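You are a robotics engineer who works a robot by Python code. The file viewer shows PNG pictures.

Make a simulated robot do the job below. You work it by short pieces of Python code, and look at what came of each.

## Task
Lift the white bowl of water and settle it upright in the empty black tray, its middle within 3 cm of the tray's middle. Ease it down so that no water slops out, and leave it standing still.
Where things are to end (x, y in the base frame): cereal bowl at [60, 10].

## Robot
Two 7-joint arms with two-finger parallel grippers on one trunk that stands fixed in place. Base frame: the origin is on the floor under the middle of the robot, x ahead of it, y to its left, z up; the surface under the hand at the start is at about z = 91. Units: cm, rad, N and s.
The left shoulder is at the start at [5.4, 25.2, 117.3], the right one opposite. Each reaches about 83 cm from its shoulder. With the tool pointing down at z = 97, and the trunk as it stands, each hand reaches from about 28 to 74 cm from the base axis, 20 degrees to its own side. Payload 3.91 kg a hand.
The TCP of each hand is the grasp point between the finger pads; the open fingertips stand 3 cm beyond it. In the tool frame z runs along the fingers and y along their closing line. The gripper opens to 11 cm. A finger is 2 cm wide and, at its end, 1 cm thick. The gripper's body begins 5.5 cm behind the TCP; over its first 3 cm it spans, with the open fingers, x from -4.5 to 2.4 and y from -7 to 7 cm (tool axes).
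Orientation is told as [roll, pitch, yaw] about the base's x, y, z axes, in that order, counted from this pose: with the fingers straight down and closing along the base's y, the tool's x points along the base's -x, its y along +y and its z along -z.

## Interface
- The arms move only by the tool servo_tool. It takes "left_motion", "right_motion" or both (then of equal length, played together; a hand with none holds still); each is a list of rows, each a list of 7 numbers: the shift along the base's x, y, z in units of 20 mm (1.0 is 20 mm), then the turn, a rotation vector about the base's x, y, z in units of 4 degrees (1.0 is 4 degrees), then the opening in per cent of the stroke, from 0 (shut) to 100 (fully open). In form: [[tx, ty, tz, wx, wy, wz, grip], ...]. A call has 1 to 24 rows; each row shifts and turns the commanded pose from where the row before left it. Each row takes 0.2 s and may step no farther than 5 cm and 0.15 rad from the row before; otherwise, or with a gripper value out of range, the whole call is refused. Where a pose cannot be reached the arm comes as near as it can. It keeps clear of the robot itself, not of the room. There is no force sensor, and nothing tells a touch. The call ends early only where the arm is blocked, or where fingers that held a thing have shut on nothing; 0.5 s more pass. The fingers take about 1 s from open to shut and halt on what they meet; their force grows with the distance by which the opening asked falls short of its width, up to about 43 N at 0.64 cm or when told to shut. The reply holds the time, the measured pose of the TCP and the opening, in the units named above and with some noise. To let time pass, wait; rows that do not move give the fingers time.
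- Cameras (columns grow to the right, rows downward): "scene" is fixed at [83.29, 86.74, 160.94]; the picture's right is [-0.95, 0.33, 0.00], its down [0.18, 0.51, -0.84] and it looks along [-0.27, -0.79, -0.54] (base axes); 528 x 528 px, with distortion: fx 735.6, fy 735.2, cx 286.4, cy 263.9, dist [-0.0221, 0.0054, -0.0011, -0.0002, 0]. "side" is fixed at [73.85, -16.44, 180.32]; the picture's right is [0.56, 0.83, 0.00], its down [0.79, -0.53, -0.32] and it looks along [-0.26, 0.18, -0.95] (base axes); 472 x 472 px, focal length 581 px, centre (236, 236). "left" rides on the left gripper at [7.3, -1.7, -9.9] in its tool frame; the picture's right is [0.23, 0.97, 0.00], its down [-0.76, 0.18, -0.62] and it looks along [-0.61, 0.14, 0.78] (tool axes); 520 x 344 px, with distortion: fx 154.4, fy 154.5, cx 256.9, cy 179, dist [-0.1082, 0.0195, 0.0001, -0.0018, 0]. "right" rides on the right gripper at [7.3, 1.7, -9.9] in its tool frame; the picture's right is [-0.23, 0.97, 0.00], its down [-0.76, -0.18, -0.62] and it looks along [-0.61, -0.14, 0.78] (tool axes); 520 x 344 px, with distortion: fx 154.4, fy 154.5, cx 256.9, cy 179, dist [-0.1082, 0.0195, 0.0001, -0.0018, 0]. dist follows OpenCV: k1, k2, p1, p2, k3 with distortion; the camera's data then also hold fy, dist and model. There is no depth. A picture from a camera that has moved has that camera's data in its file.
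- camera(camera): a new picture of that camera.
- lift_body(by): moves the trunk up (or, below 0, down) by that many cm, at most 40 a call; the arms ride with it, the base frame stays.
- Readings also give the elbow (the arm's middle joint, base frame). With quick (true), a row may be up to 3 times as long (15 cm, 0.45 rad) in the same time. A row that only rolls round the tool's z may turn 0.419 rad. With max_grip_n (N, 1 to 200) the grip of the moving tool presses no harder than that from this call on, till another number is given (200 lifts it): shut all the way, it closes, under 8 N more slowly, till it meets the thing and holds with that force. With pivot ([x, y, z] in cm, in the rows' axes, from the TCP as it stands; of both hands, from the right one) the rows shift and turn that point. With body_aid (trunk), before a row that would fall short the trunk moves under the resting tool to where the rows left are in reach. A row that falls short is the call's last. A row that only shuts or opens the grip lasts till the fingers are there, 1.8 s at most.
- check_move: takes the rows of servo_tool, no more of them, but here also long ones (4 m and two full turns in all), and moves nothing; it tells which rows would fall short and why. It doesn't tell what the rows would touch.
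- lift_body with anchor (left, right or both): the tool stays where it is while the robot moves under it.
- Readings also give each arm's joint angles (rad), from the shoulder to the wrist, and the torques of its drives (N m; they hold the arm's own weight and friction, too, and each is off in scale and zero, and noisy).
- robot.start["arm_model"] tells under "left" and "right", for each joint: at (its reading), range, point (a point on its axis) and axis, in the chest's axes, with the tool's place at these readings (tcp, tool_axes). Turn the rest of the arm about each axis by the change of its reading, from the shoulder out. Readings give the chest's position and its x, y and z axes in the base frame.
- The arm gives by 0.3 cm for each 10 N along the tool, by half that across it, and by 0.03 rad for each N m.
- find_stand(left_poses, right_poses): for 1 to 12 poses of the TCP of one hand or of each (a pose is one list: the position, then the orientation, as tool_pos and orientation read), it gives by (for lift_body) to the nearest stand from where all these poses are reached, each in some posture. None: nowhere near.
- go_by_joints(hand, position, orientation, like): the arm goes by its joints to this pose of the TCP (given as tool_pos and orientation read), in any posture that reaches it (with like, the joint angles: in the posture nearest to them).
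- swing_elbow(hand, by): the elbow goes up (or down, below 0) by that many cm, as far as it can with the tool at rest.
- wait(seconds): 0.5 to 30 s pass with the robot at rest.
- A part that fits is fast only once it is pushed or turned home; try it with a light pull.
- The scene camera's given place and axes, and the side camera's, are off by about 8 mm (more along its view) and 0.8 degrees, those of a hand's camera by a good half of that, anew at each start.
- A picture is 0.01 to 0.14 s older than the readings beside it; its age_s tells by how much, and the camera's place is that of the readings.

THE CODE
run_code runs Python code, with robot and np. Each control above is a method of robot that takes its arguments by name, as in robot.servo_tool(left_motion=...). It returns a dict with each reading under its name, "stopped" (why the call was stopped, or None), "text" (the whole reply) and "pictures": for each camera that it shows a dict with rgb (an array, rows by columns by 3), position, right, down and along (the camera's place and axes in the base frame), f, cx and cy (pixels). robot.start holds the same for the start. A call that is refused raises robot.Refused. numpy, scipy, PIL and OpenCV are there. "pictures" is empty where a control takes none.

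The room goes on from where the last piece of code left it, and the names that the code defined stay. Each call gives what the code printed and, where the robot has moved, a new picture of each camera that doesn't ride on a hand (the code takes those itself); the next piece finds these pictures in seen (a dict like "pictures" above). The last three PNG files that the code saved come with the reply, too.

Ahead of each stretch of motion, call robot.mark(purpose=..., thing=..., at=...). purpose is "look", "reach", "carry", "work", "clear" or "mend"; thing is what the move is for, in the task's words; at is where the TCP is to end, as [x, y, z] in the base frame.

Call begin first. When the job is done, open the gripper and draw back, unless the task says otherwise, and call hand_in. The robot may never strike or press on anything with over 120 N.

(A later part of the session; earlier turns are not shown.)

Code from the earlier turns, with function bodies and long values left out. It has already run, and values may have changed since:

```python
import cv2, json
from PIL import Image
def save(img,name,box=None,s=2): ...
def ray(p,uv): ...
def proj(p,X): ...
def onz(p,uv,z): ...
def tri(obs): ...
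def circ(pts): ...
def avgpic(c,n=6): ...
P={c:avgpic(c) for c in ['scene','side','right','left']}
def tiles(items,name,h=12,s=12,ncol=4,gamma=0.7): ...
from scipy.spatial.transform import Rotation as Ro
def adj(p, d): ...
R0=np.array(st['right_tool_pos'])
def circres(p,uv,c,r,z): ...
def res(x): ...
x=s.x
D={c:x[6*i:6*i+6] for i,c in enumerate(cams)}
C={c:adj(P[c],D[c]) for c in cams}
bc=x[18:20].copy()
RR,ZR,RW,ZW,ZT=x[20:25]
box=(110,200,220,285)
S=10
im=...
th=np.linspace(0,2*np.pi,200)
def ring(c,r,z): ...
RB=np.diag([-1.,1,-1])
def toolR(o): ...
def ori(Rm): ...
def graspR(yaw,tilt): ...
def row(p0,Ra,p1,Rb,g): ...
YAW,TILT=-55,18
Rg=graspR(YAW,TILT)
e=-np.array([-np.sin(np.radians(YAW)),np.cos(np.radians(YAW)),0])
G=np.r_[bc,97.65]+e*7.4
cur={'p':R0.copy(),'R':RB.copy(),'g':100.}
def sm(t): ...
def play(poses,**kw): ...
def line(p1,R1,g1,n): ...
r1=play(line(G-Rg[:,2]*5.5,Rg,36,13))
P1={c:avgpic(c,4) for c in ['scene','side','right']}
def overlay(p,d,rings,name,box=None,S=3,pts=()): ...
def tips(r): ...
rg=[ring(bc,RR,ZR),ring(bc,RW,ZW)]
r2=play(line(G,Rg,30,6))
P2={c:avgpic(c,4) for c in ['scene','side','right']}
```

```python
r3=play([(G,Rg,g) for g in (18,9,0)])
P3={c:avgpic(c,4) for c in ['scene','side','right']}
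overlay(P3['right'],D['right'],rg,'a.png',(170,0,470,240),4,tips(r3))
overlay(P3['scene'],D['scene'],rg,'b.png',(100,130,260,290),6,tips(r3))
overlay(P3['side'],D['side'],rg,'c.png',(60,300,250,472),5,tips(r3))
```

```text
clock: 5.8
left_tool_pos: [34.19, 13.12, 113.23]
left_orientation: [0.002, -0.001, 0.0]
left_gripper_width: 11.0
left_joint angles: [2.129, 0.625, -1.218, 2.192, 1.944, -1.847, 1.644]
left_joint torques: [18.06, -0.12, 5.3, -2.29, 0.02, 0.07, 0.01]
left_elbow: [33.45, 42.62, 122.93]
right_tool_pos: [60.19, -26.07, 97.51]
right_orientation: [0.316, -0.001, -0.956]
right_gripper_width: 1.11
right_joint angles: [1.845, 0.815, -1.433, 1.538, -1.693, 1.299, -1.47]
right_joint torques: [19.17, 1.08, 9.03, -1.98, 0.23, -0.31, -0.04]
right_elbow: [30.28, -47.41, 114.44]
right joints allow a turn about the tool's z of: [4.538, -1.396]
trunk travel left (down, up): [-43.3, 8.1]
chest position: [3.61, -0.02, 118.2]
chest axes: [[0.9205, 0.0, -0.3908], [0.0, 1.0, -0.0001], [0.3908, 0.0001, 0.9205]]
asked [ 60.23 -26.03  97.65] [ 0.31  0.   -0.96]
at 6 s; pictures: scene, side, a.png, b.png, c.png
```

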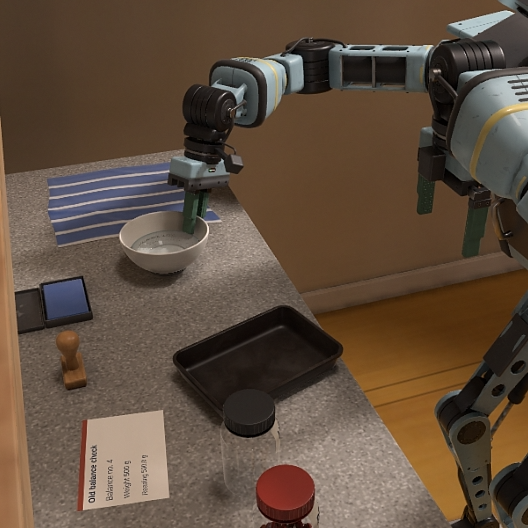

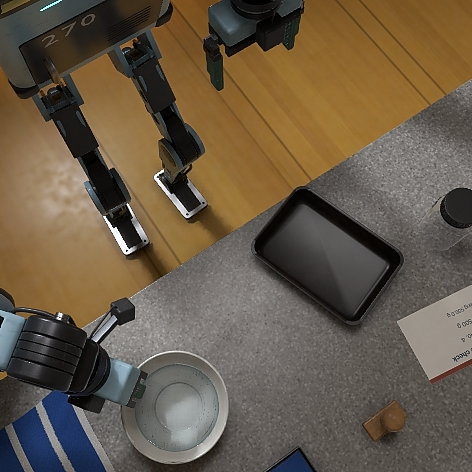

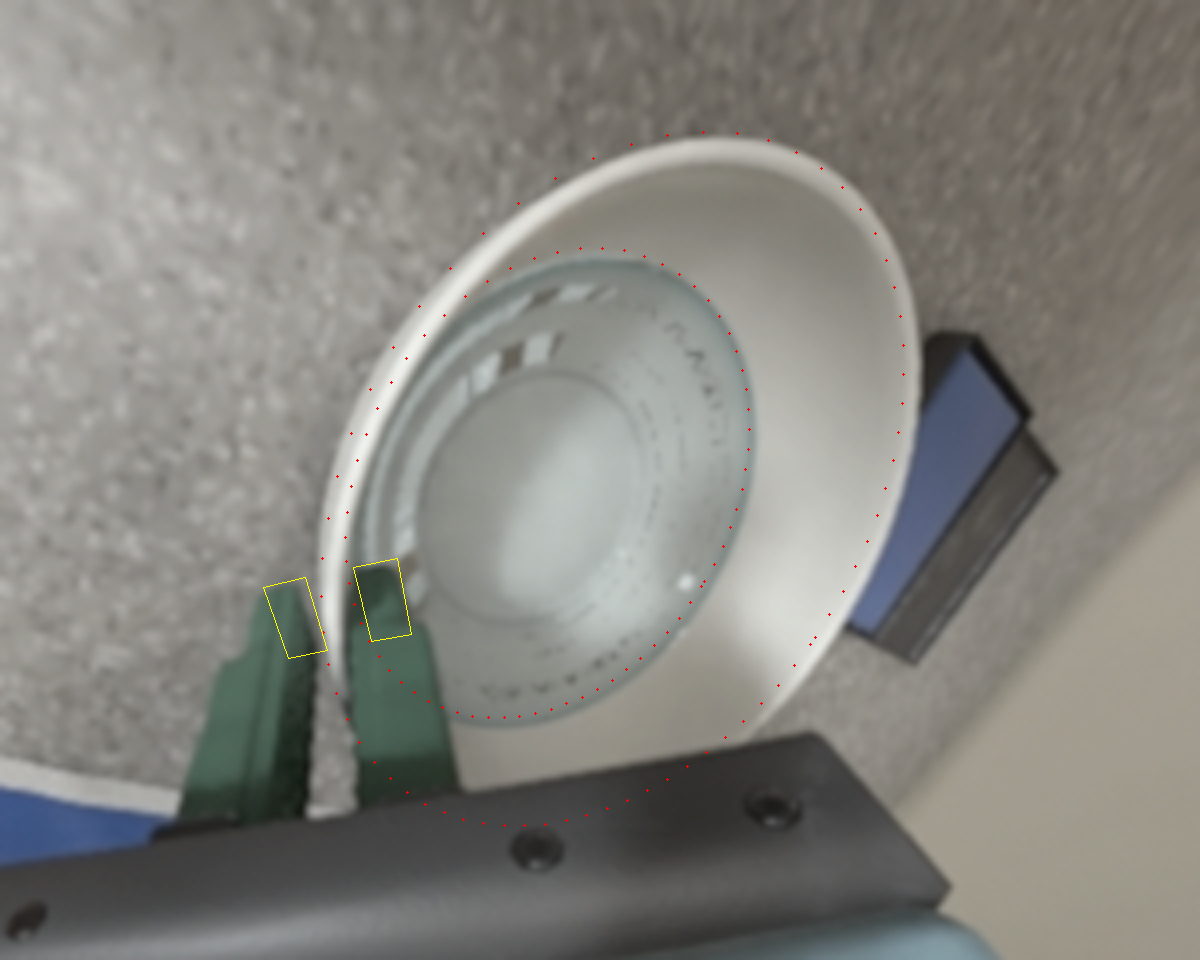

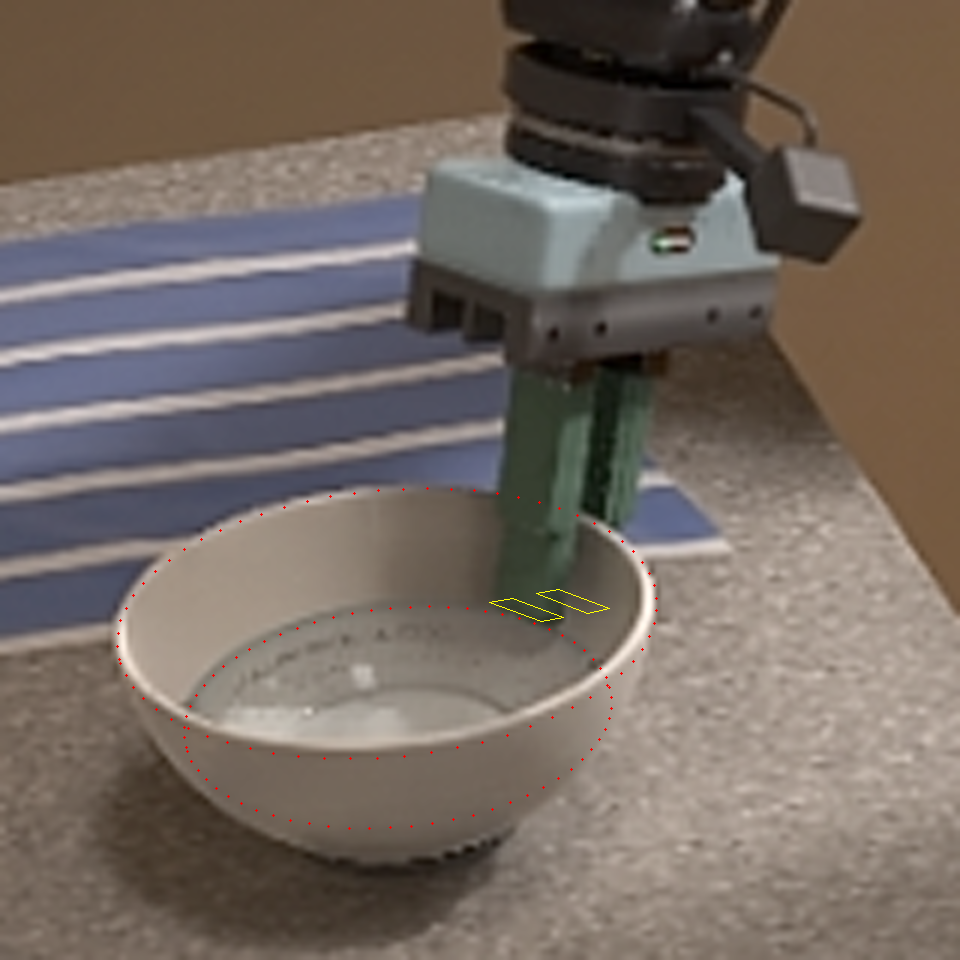

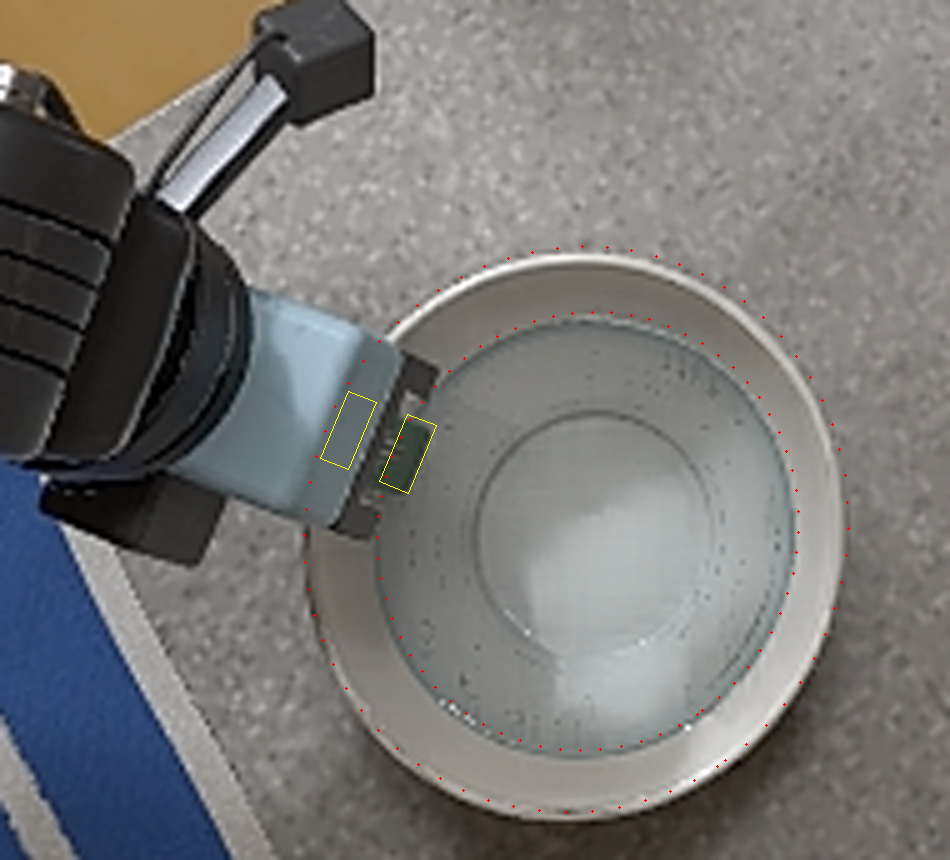

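```python
TC=np.array([59.95,9.82])
PL=np.r_[TC+e[:2]*7.45,97.9]
robot.mark(purpose='carry',thing='white bowl of water',at=[float(v) for v in PL])
r4=play(line(G+[0,0,2.2],Rg,0,6))
P4={c:avgpic(c,4) for c in ['scene','side','right']}
def moved(rings,ra,rb):
    Ra,Rb=toolR(ra['right_orientation']),toolR(rb['right_orientation'])
    return [(X-ra['right_tool_pos'])@Ra@Rb.T+rb['right_tool_pos'] for X in rings]
m=moved(rg,r3,r4)
overlay(P4['right'],D['right'],m,'a.png',(170,0,470,240),4,tips(r4))
overlay(P4['scene'],D['scene'],m,'b.png',(100,130,260,290),6,tips(r4))
overlay(P4['side'],D['side'],m,'c.png',(60,300,250,472),5,tips(r4))
```

```text
clock: 7.3
left_tool_pos: [34.21, 13.09, 113.23]
left_orientation: [0.002, -0.001, 0.0]
left_gripper_width: 11.0
left_joint angles: [2.129, 0.625, -1.218, 2.192, 1.944, -1.847, 1.644]
left_joint torques: [17.5, 0.13, 5.33, -2.3, 0.02, 0.09, 0.01]
left_elbow: [33.45, 42.62, 122.93]
right_tool_pos: [60.22, -25.99, 99.72]
right_orientation: [0.312, 0.003, -0.956]
right_gripper_width: 1.11
right_joint angles: [1.878, 0.812, -1.414, 1.532, -1.667, 1.346, -1.471]
right_joint torques: [22.06, 0.54, 11.47, -0.82, 0.25, -1.34, -0.06]
right_elbow: [30.51, -47.08, 115.28]
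right joints allow a turn about the tool's z of: [4.363, -1.396]
trunk travel left (down, up): [-43.3, 8.1]
chest position: [3.63, -0.04, 118.2]
chest axes: [[0.9204, 0.0001, -0.391], [0.0, 1.0, 0.0001], [0.391, -0.0001, 0.9204]]
asked [ 60.23 -26.03  99.85] [ 0.31  0.   -0.96]
at 7 s; pictures: scene, side, a.png, b.png, c.png
```

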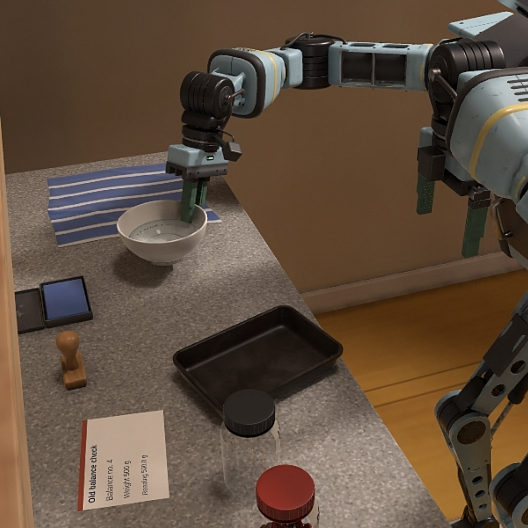

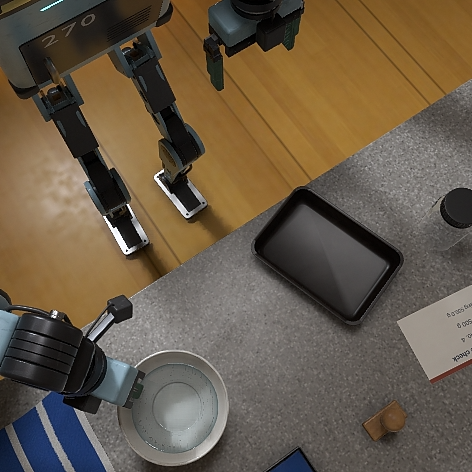

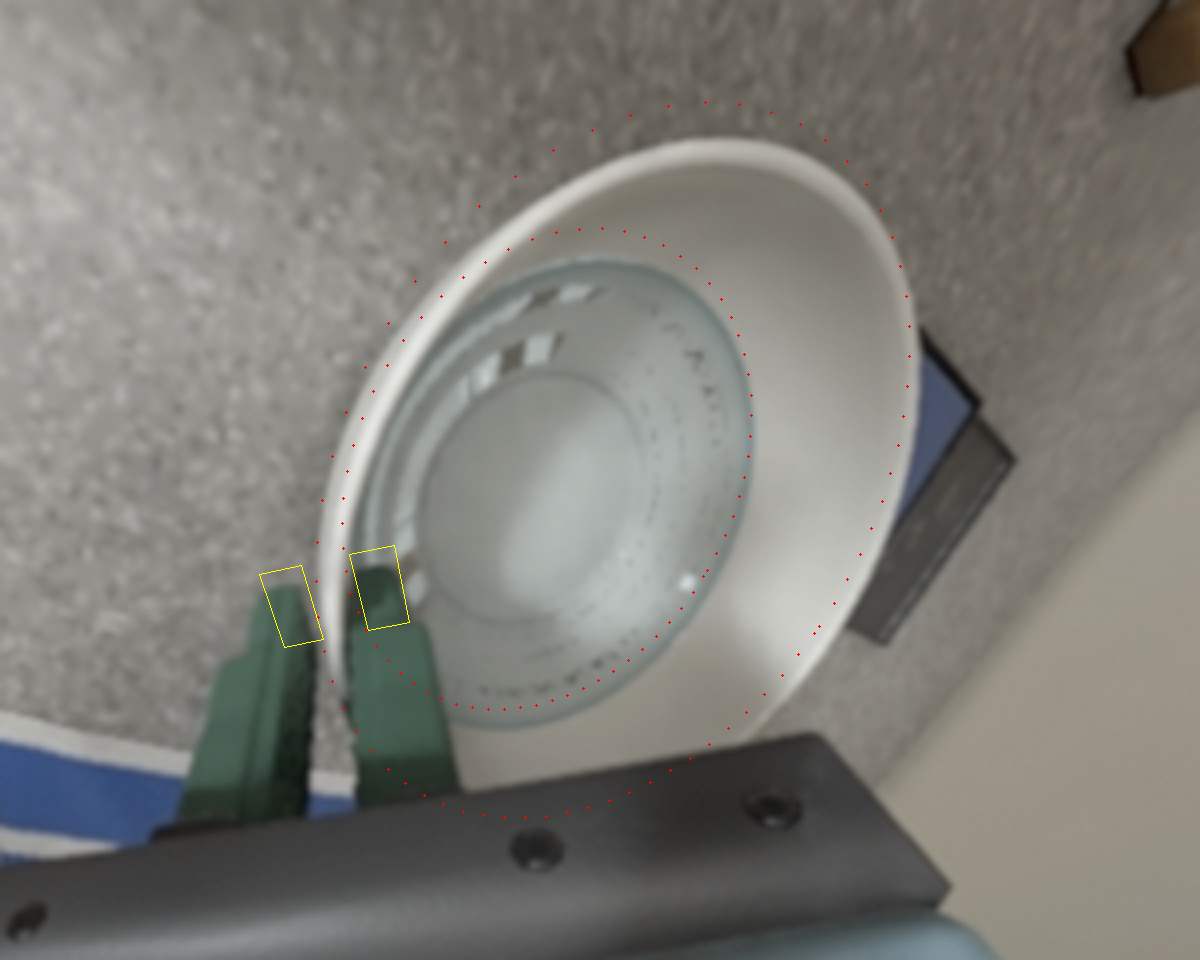

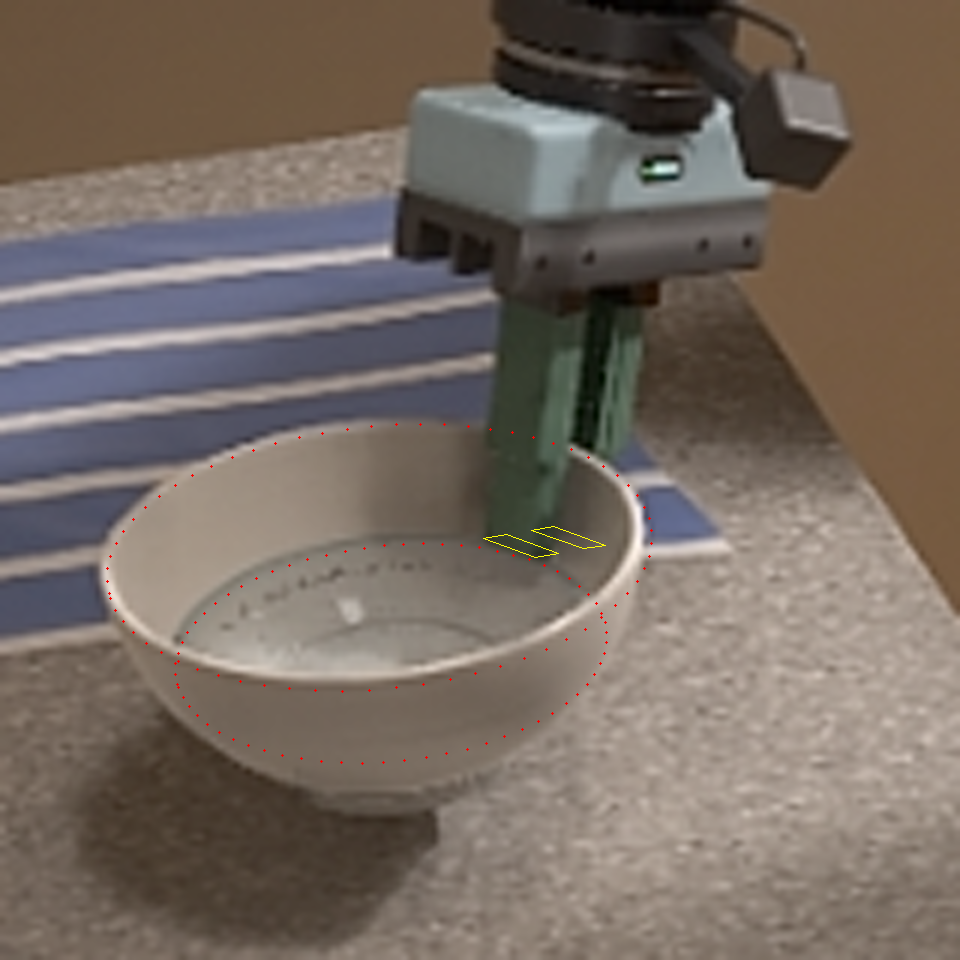

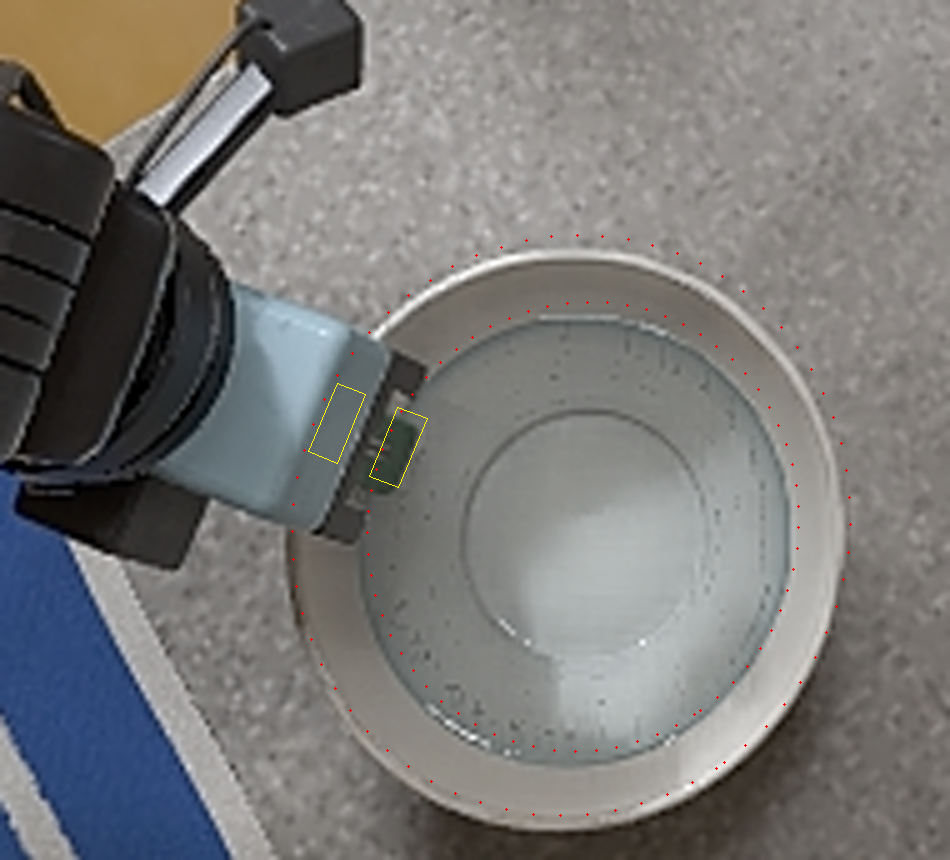

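```python
PL=np.array([53.79,5.72,97.85])
p0=cur['p'].copy();n=24
poses=[]
for t in np.arange(1,n+1)/n:
    s=sm(t)
    z=p0[2]+4.3*sm(t/0.45)-1.5*sm((t-0.7)/0.3)
    poses.append((np.r_[p0[:2]+(PL[:2]-p0[:2])*s,z],Rg,0))
rows=[];p=p0
for q,_,_ in poses: rows.append([float(v) for v in row(p,Rg,q,Rg,0)]);p=q
ck=robot.check_move(right_motion=rows);print(ck['text'])
if 'every row' in ck['text']:
    robot.mark(purpose='carry',thing='white bowl of water',at=[float(v) for v in PL])
    r5=play(poses)
    P5={c:avgpic(c,4) for c in ['scene','side','right']}
    def camT(p): return np.stack([p['right'],p['down'],p['along']],1),p['position']
    def movedc(rings,pa,pb):
        (Ra,a),(Rb,b)=camT(pa),camT(pb)
        return [(X-a)@Ra@Rb.T+b for X in rings]
    b3=bc+[0.08,-0.17]
    rg3=[ring(b3,RR,ZR),ring(b3,RW,ZW),ring(b3,3,ZT)]
    m=movedc(rg3,P3['right'],P5['right'])
    print([X[:-1].mean(0) for X in m])
    overlay(P5['right'],D['right'],m,'a.png',(120,0,470,240),3)
    overlay(P5['scene'],D['scene'],m,'b.png',(160,230,360,430),5)
    overlay(P5['side'],D['side'],m,'c.png',(230,160,420,340),5)
```

```text
every row is in reach
clock: 12.6
left_tool_pos: [34.2, 13.11, 113.22]
left_orientation: [0.002, -0.001, 0.0]
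left_gripper_width: 11.0
left_joint angles: [2.129, 0.625, -1.218, 2.192, 1.944, -1.847, 1.644]
left_joint torques: [18.0, 0.18, 5.29, -2.34, 0.04, 0.04, 0.02]
left_elbow: [33.45, 42.62, 122.93]
right_tool_pos: [53.7, 5.54, 102.51]
right_orientation: [0.312, 0.003, -0.956]
right_gripper_width: 1.11
right_joint angles: [1.969, 0.138, -1.466, 1.468, -1.785, 1.435, -0.852]
right_joint torques: [23.69, 0.35, 11.02, -1.35, -0.34, -1.01, -0.08]
right_elbow: [38.59, -26.89, 117.79]
right joints allow a turn about the tool's z of: [4.189, -2.094]
trunk travel left (down, up): [-43.3, 8.1]
chest position: [3.62, -0.02, 118.19]
chest axes: [[0.9203, 0.0, -0.3912], [0.0, 1.0, -0.0001], [0.3912, 0.0001, 0.9203]]
asked [ 53.79   5.72 102.65] [ 0.31  0.   -0.96]
[array([ 59.98,   9.72, 102.31]), array([59.97,  9.72, 99.12]), array([59.95,  9.73, 95.68])]
at 13 s; pictures: scene, side, a.png, b.png, c.png
```

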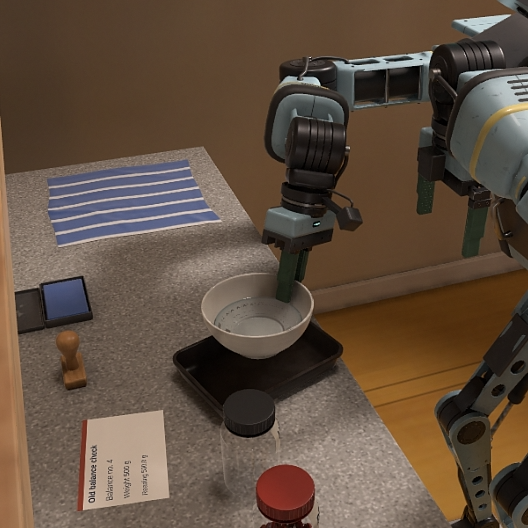

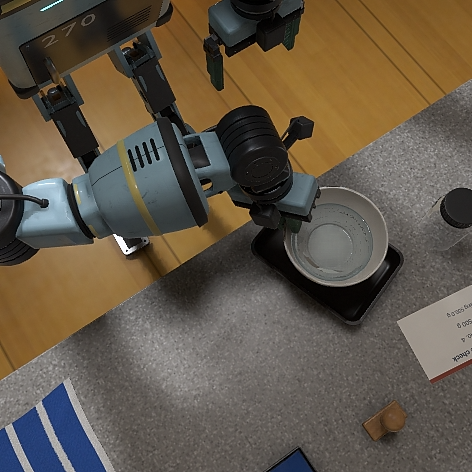

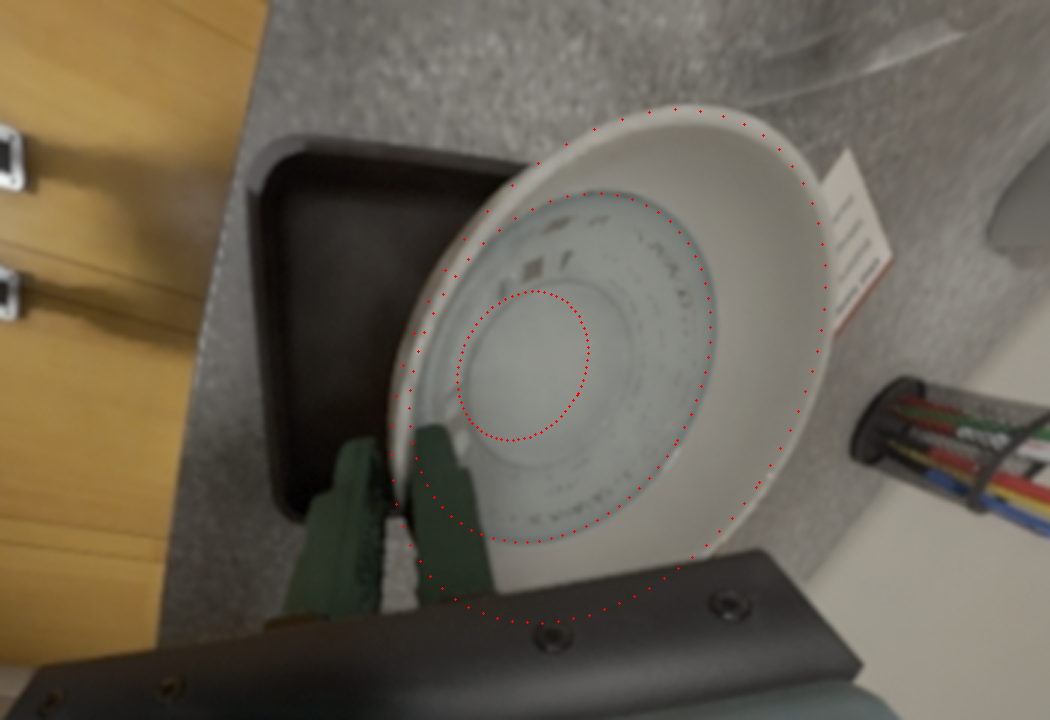

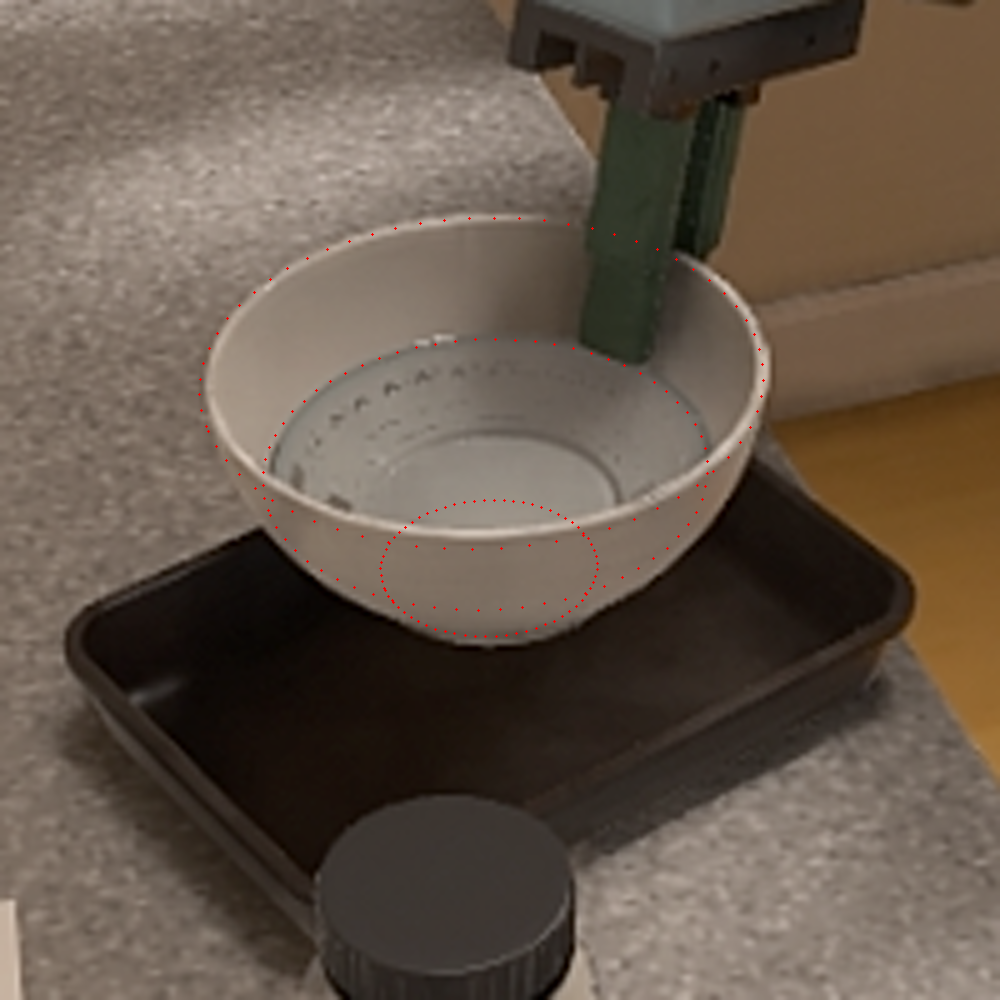

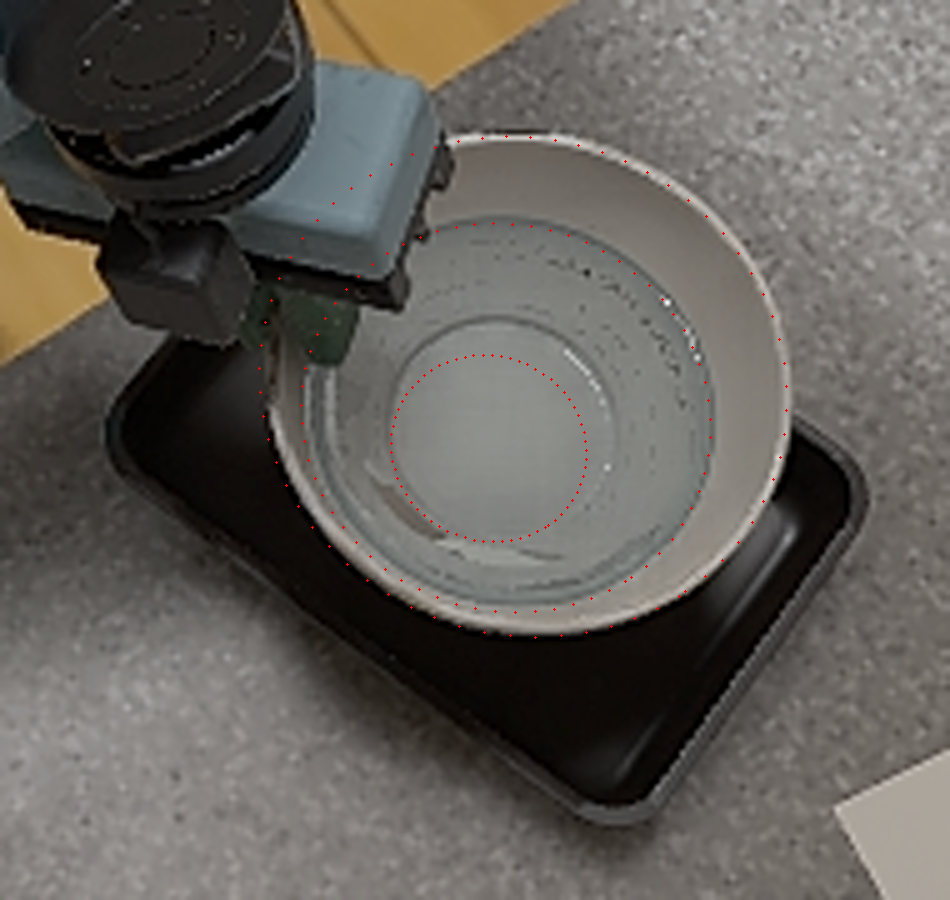

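```python
p0=cur['p'].copy();p1=np.array([53.79,5.76,97.9]);n=14
mj=lambda t:10*t**3-15*t**4+6*t**5
r6=play([(p0+(p1-p0)*mj(t**0.8),Rg,0) for t in np.arange(1,n+1)/n])
def look():
    Q={c:avgpic(c,3) for c in ['scene','side','right']}
    m=movedc(rg3,P3['right'],Q['right'])
    print([X[:-1].mean(0) for X in m])
    overlay(Q['right'],D['right'],m[:2],'a.png',(120,0,470,240),3)
    overlay(Q['scene'],D['scene'],m[:2],'b.png',(160,230,360,430),5)
    overlay(Q['side'],D['side'],m[:2],'c.png',(230,160,420,340),5)
    return Q
P6=look()
```

```text
clock: 15.5
left_tool_pos: [34.17, 13.1, 113.23]
left_orientation: [0.002, -0.001, 0.0]
left_gripper_width: 11.0
left_joint angles: [2.129, 0.625, -1.218, 2.192, 1.944, -1.847, 1.644]
left_joint torques: [17.36, 0.22, 5.28, -2.25, -0.01, 0.1, 0.02]
left_elbow: [33.45, 42.62, 122.93]
right_tool_pos: [53.74, 5.74, 98.05]
right_orientation: [0.319, 0.001, -0.958]
right_gripper_width: 1.11
right_joint angles: [1.899, 0.141, -1.517, 1.475, -1.857, 1.367, -0.838]
right_joint torques: [20.97, -0.1, 9.54, -1.19, -0.23, -0.91, -0.03]
right_elbow: [38.74, -26.88, 114.91]
right joints allow a turn about the tool's z of: [4.363, -2.094]
trunk travel left (down, up): [-43.3, 8.1]
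chest position: [3.59, -0.03, 118.19]
chest axes: [[0.9205, 0.0, -0.3907], [0.0, 1.0, 0.0], [0.3907, 0.0, 0.9205]]
asked [53.79  5.76 97.9 ] [ 0.31  0.   -0.96]
[array([59.88,  9.77, 97.64]), array([59.88,  9.78, 94.46]), array([59.88,  9.79, 91.02])]
at 16 s; pictures: scene, side, a.png, b.png, c.png
```

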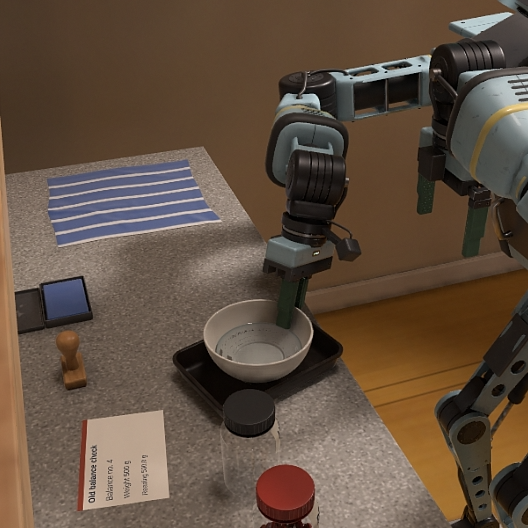

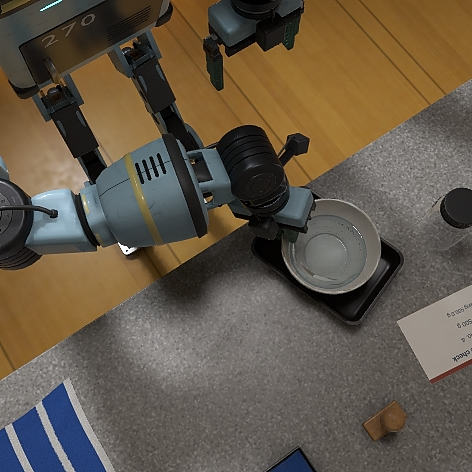

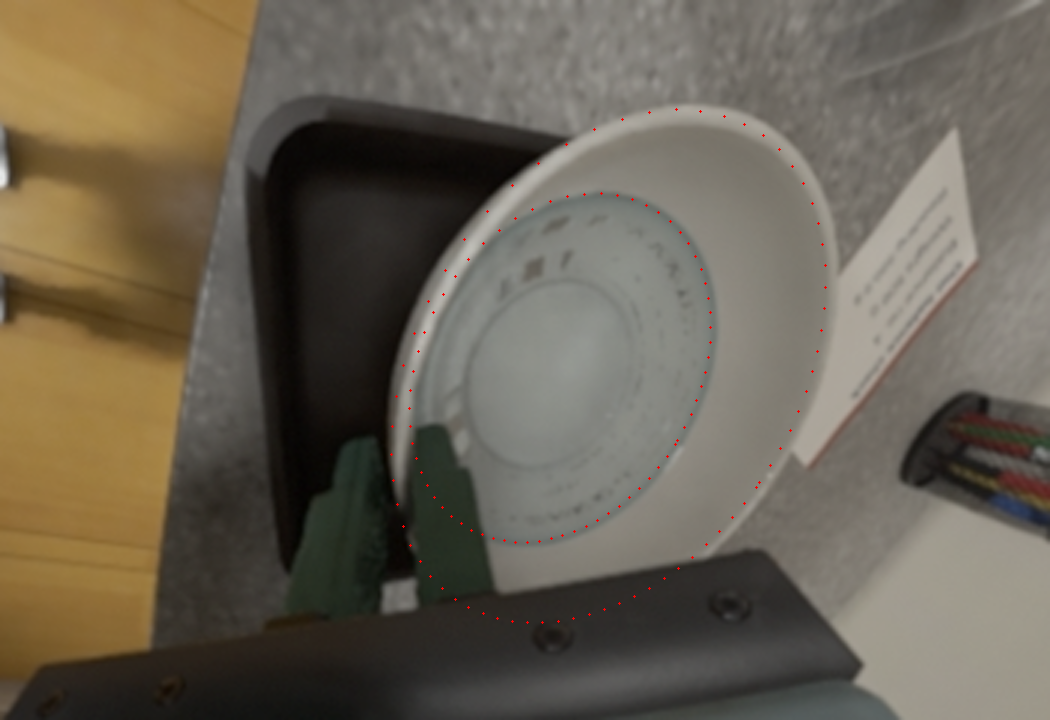

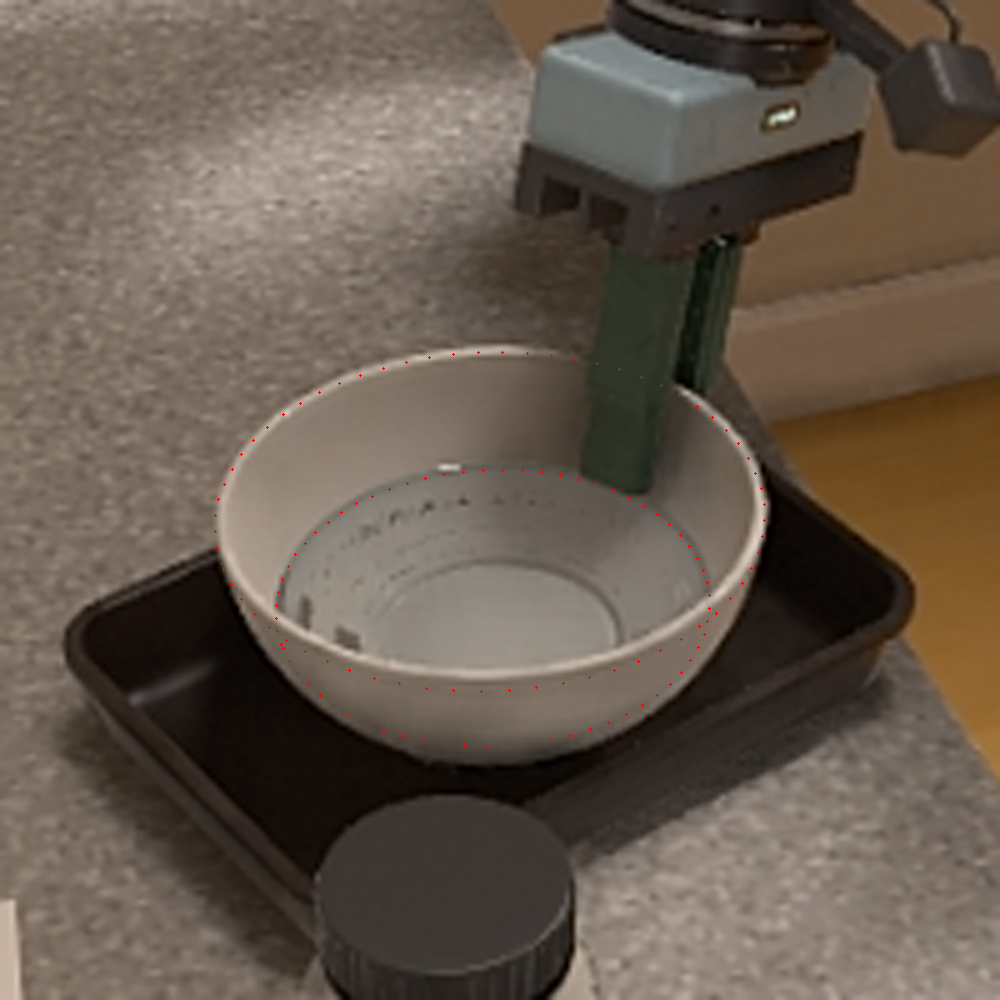

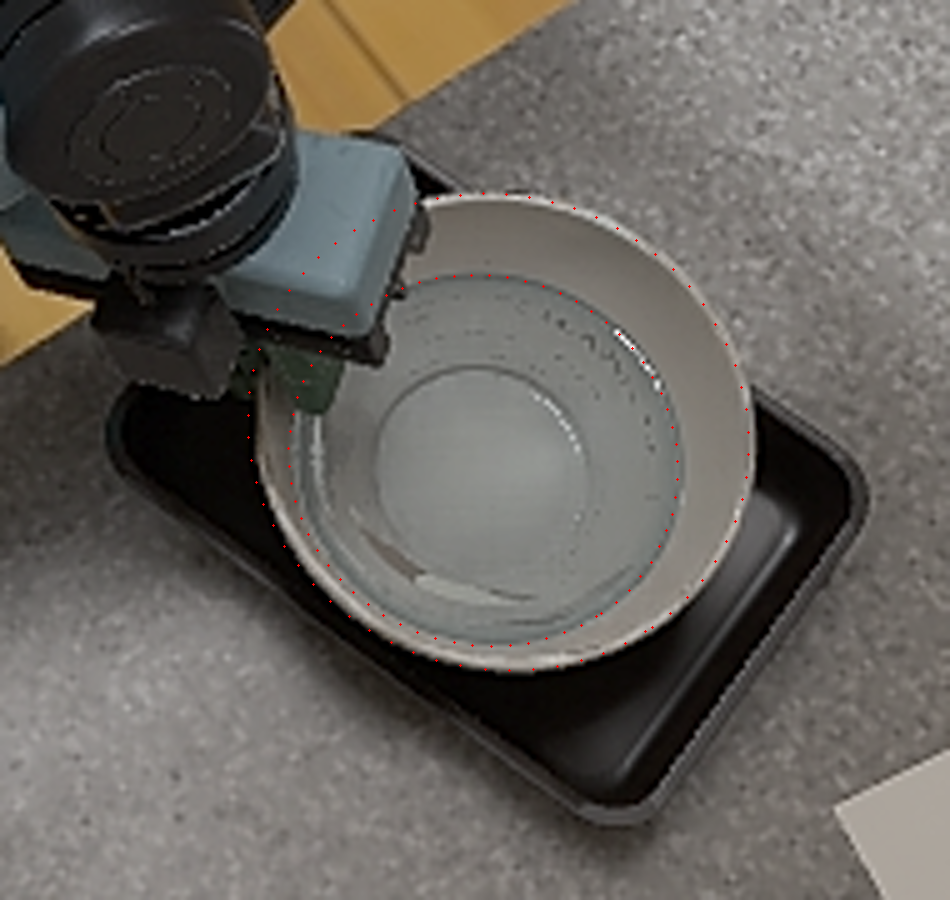

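```python
r7=play(line(cur['p']+[0,0,-0.18],Rg,0,2))
P7=look()
```

```text
clock: 16.0
left_tool_pos: [34.16, 13.11, 113.22]
left_orientation: [0.002, -0.001, 0.0]
left_gripper_width: 11.0
left_joint angles: [2.129, 0.625, -1.218, 2.192, 1.944, -1.847, 1.644]
left_joint torques: [17.83, 0.14, 5.37, -2.32, -0.01, 0.08, 0.0]
left_elbow: [33.45, 42.62, 122.93]
right_tool_pos: [53.72, 5.73, 98.03]
right_orientation: [0.319, 0.001, -0.956]
right_gripper_width: 1.11
right_joint angles: [1.899, 0.143, -1.518, 1.478, -1.861, 1.365, -0.836]
right_joint torques: [19.08, -0.2, 8.33, -1.27, -0.05, -0.77, 0.0]
right_elbow: [38.75, -26.74, 115.12]
right joints allow a turn about the tool's z of: [4.363, -2.094]
trunk travel left (down, up): [-43.3, 8.1]
chest position: [3.58, -0.03, 118.19]
chest axes: [[0.9205, 0.0, -0.3907], [0.0, 1.0, 0.0], [0.3907, 0.0, 0.9205]]
asked [53.79  5.76 97.72] [ 0.31  0.   -0.96]
[array([59.88,  9.79, 97.75]), array([59.89,  9.8 , 94.56]), array([59.9 ,  9.82, 91.12])]
at 16 s; pictures: scene, side, a.png, b.png, c.png
```

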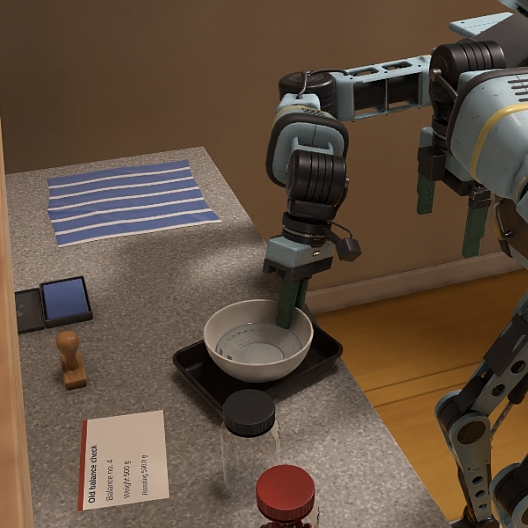

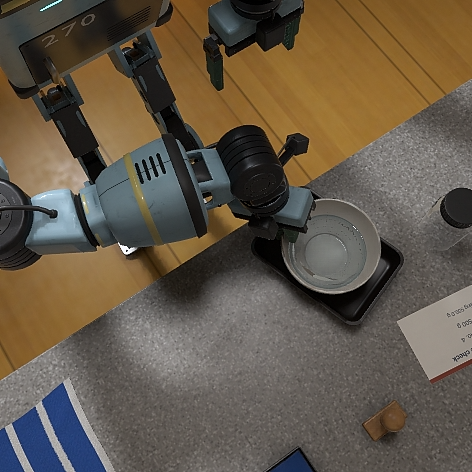

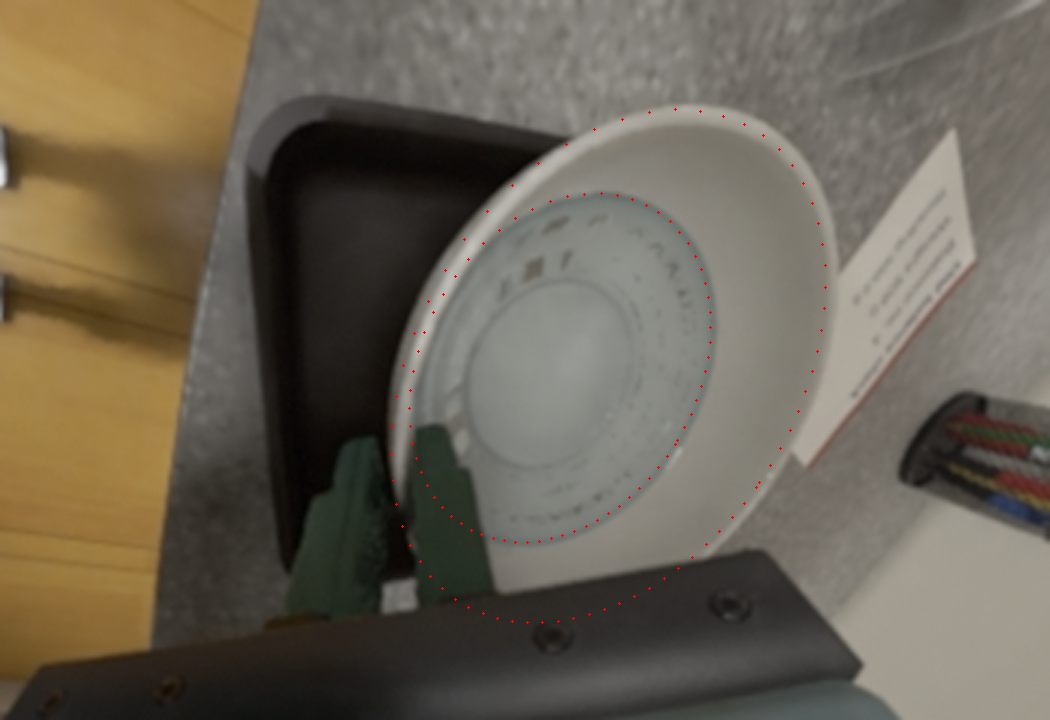

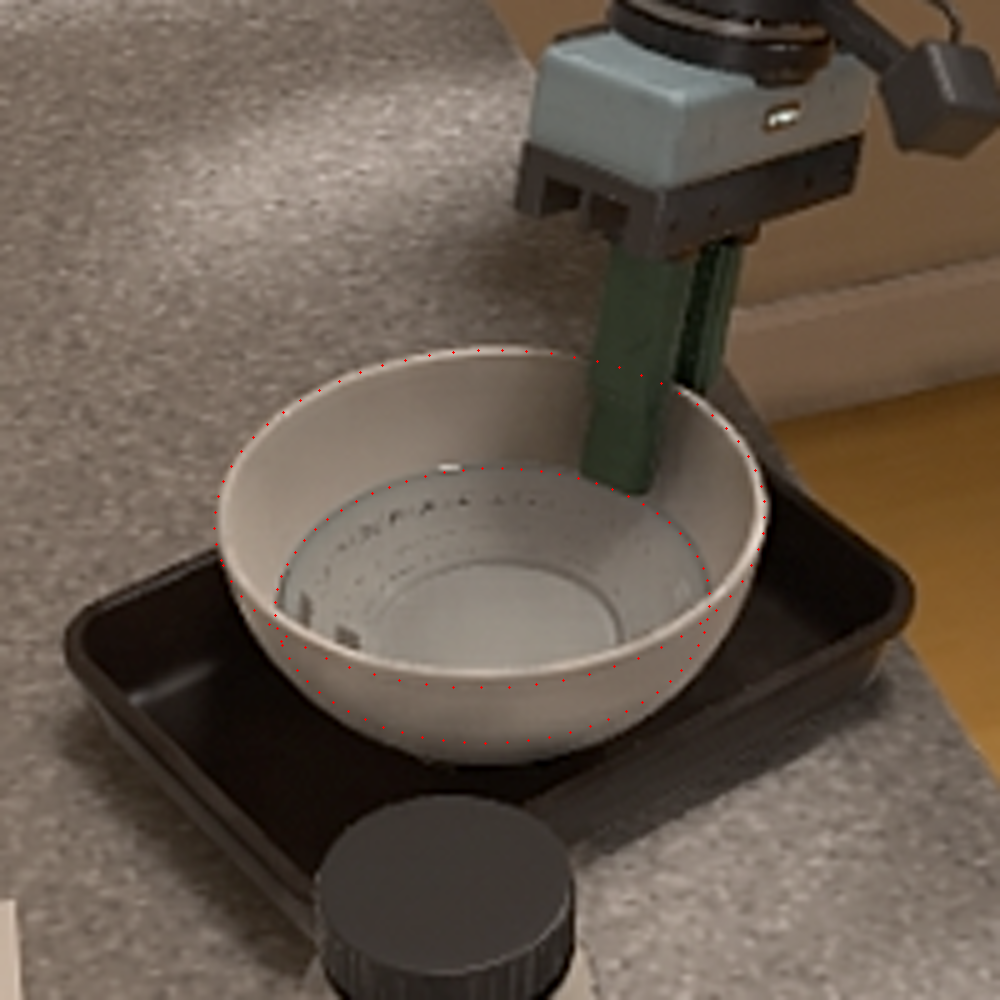

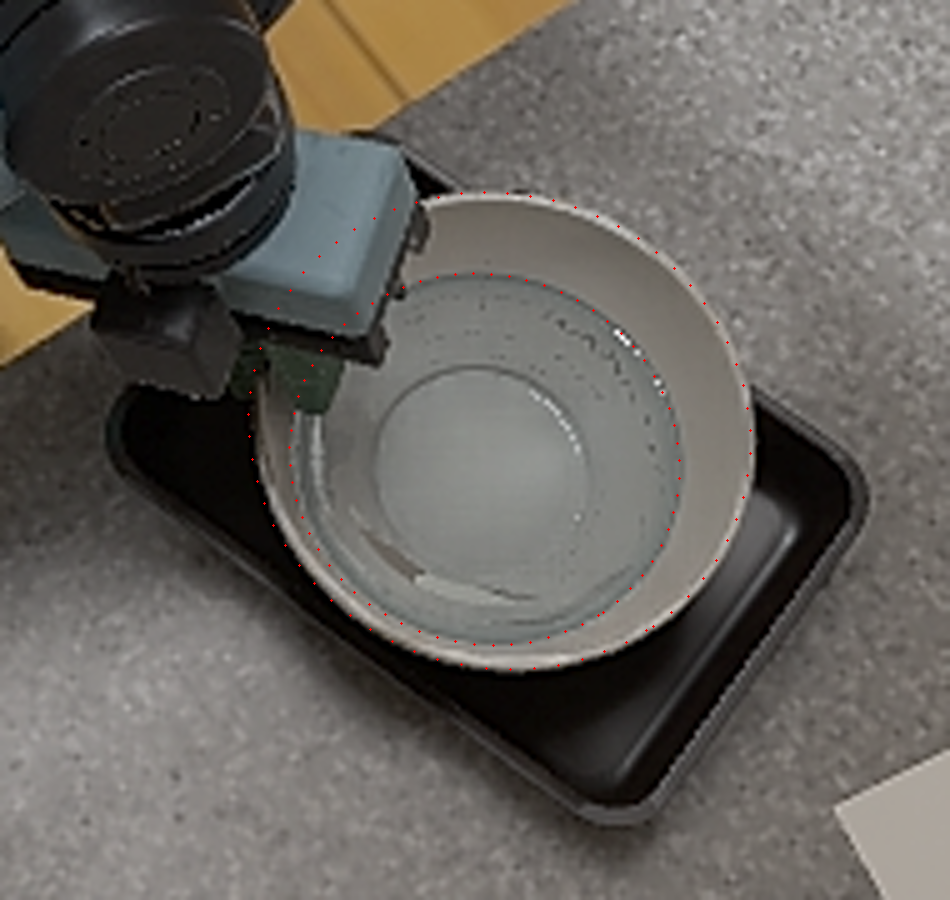

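```python
p0=cur['p'].copy();END=np.array([51.5,-1.0,112.0])
robot.mark(purpose='clear',thing='white bowl of water',at=[float(v) for v in END])
poses=[(p0,Rg,g) for g in (14,30)]
ctrl=p0-Rg[:,2]*9;n=10
for s in sm(np.arange(1,n+1)/n):
    q=(1-s)**2*p0+2*s*(1-s)*ctrl+s*s*END
    poses.append((q,Rg,30+70*float(np.clip((q[2]-105)/7,0,1))))
r8=play(poses)
P8={c:avgpic(c,4) for c in ['scene','side','right']}
m=[ring(TC,RR,ZR+0.35),ring(TC,RW,ZW+0.35)]
overlay(P8['right'],D['right'],m,'a.png',(120,0,470,240),3)
overlay(P8['scene'],D['scene'],m,'b.png',(160,230,360,430),5)
overlay(P8['side'],D['side'],m,'c.png',(230,160,420,340),5)
```

```text
clock: 19.2
left_tool_pos: [34.17, 13.1, 113.23]
left_orientation: [0.002, -0.001, 0.002]
left_gripper_width: 11.0
left_joint angles: [2.128, 0.625, -1.218, 2.192, 1.944, -1.847, 1.644]
left_joint torques: [18.3, -0.27, 5.36, -2.32, 0.03, 0.07, 0.02]
left_elbow: [33.45, 42.62, 122.93]
right_tool_pos: [51.52, -1.16, 111.92]
right_orientation: [0.315, 0.001, -0.962]
right_gripper_width: 11.01
right_joint angles: [2.108, 0.321, -1.365, 1.648, -1.63, 1.571, -0.848]
right_joint torques: [19.23, -0.12, 8.76, -2.8, 0.15, -0.5, -0.13]
right_elbow: [37.54, -33.04, 122.24]
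right joints allow a turn about the tool's z of: [3.84, -2.094]
trunk travel left (down, up): [-43.3, 8.1]
chest position: [3.58, -0.04, 118.21]
chest axes: [[0.9206, 0.0, -0.3904], [0.0, 1.0, 0.0001], [0.3904, 0.0, 0.9206]]
asked [ 51.5  -1.  112. ] [ 0.31  0.   -0.96]
at 19 s; pictures: scene, side, a.png, b.png, c.png
```

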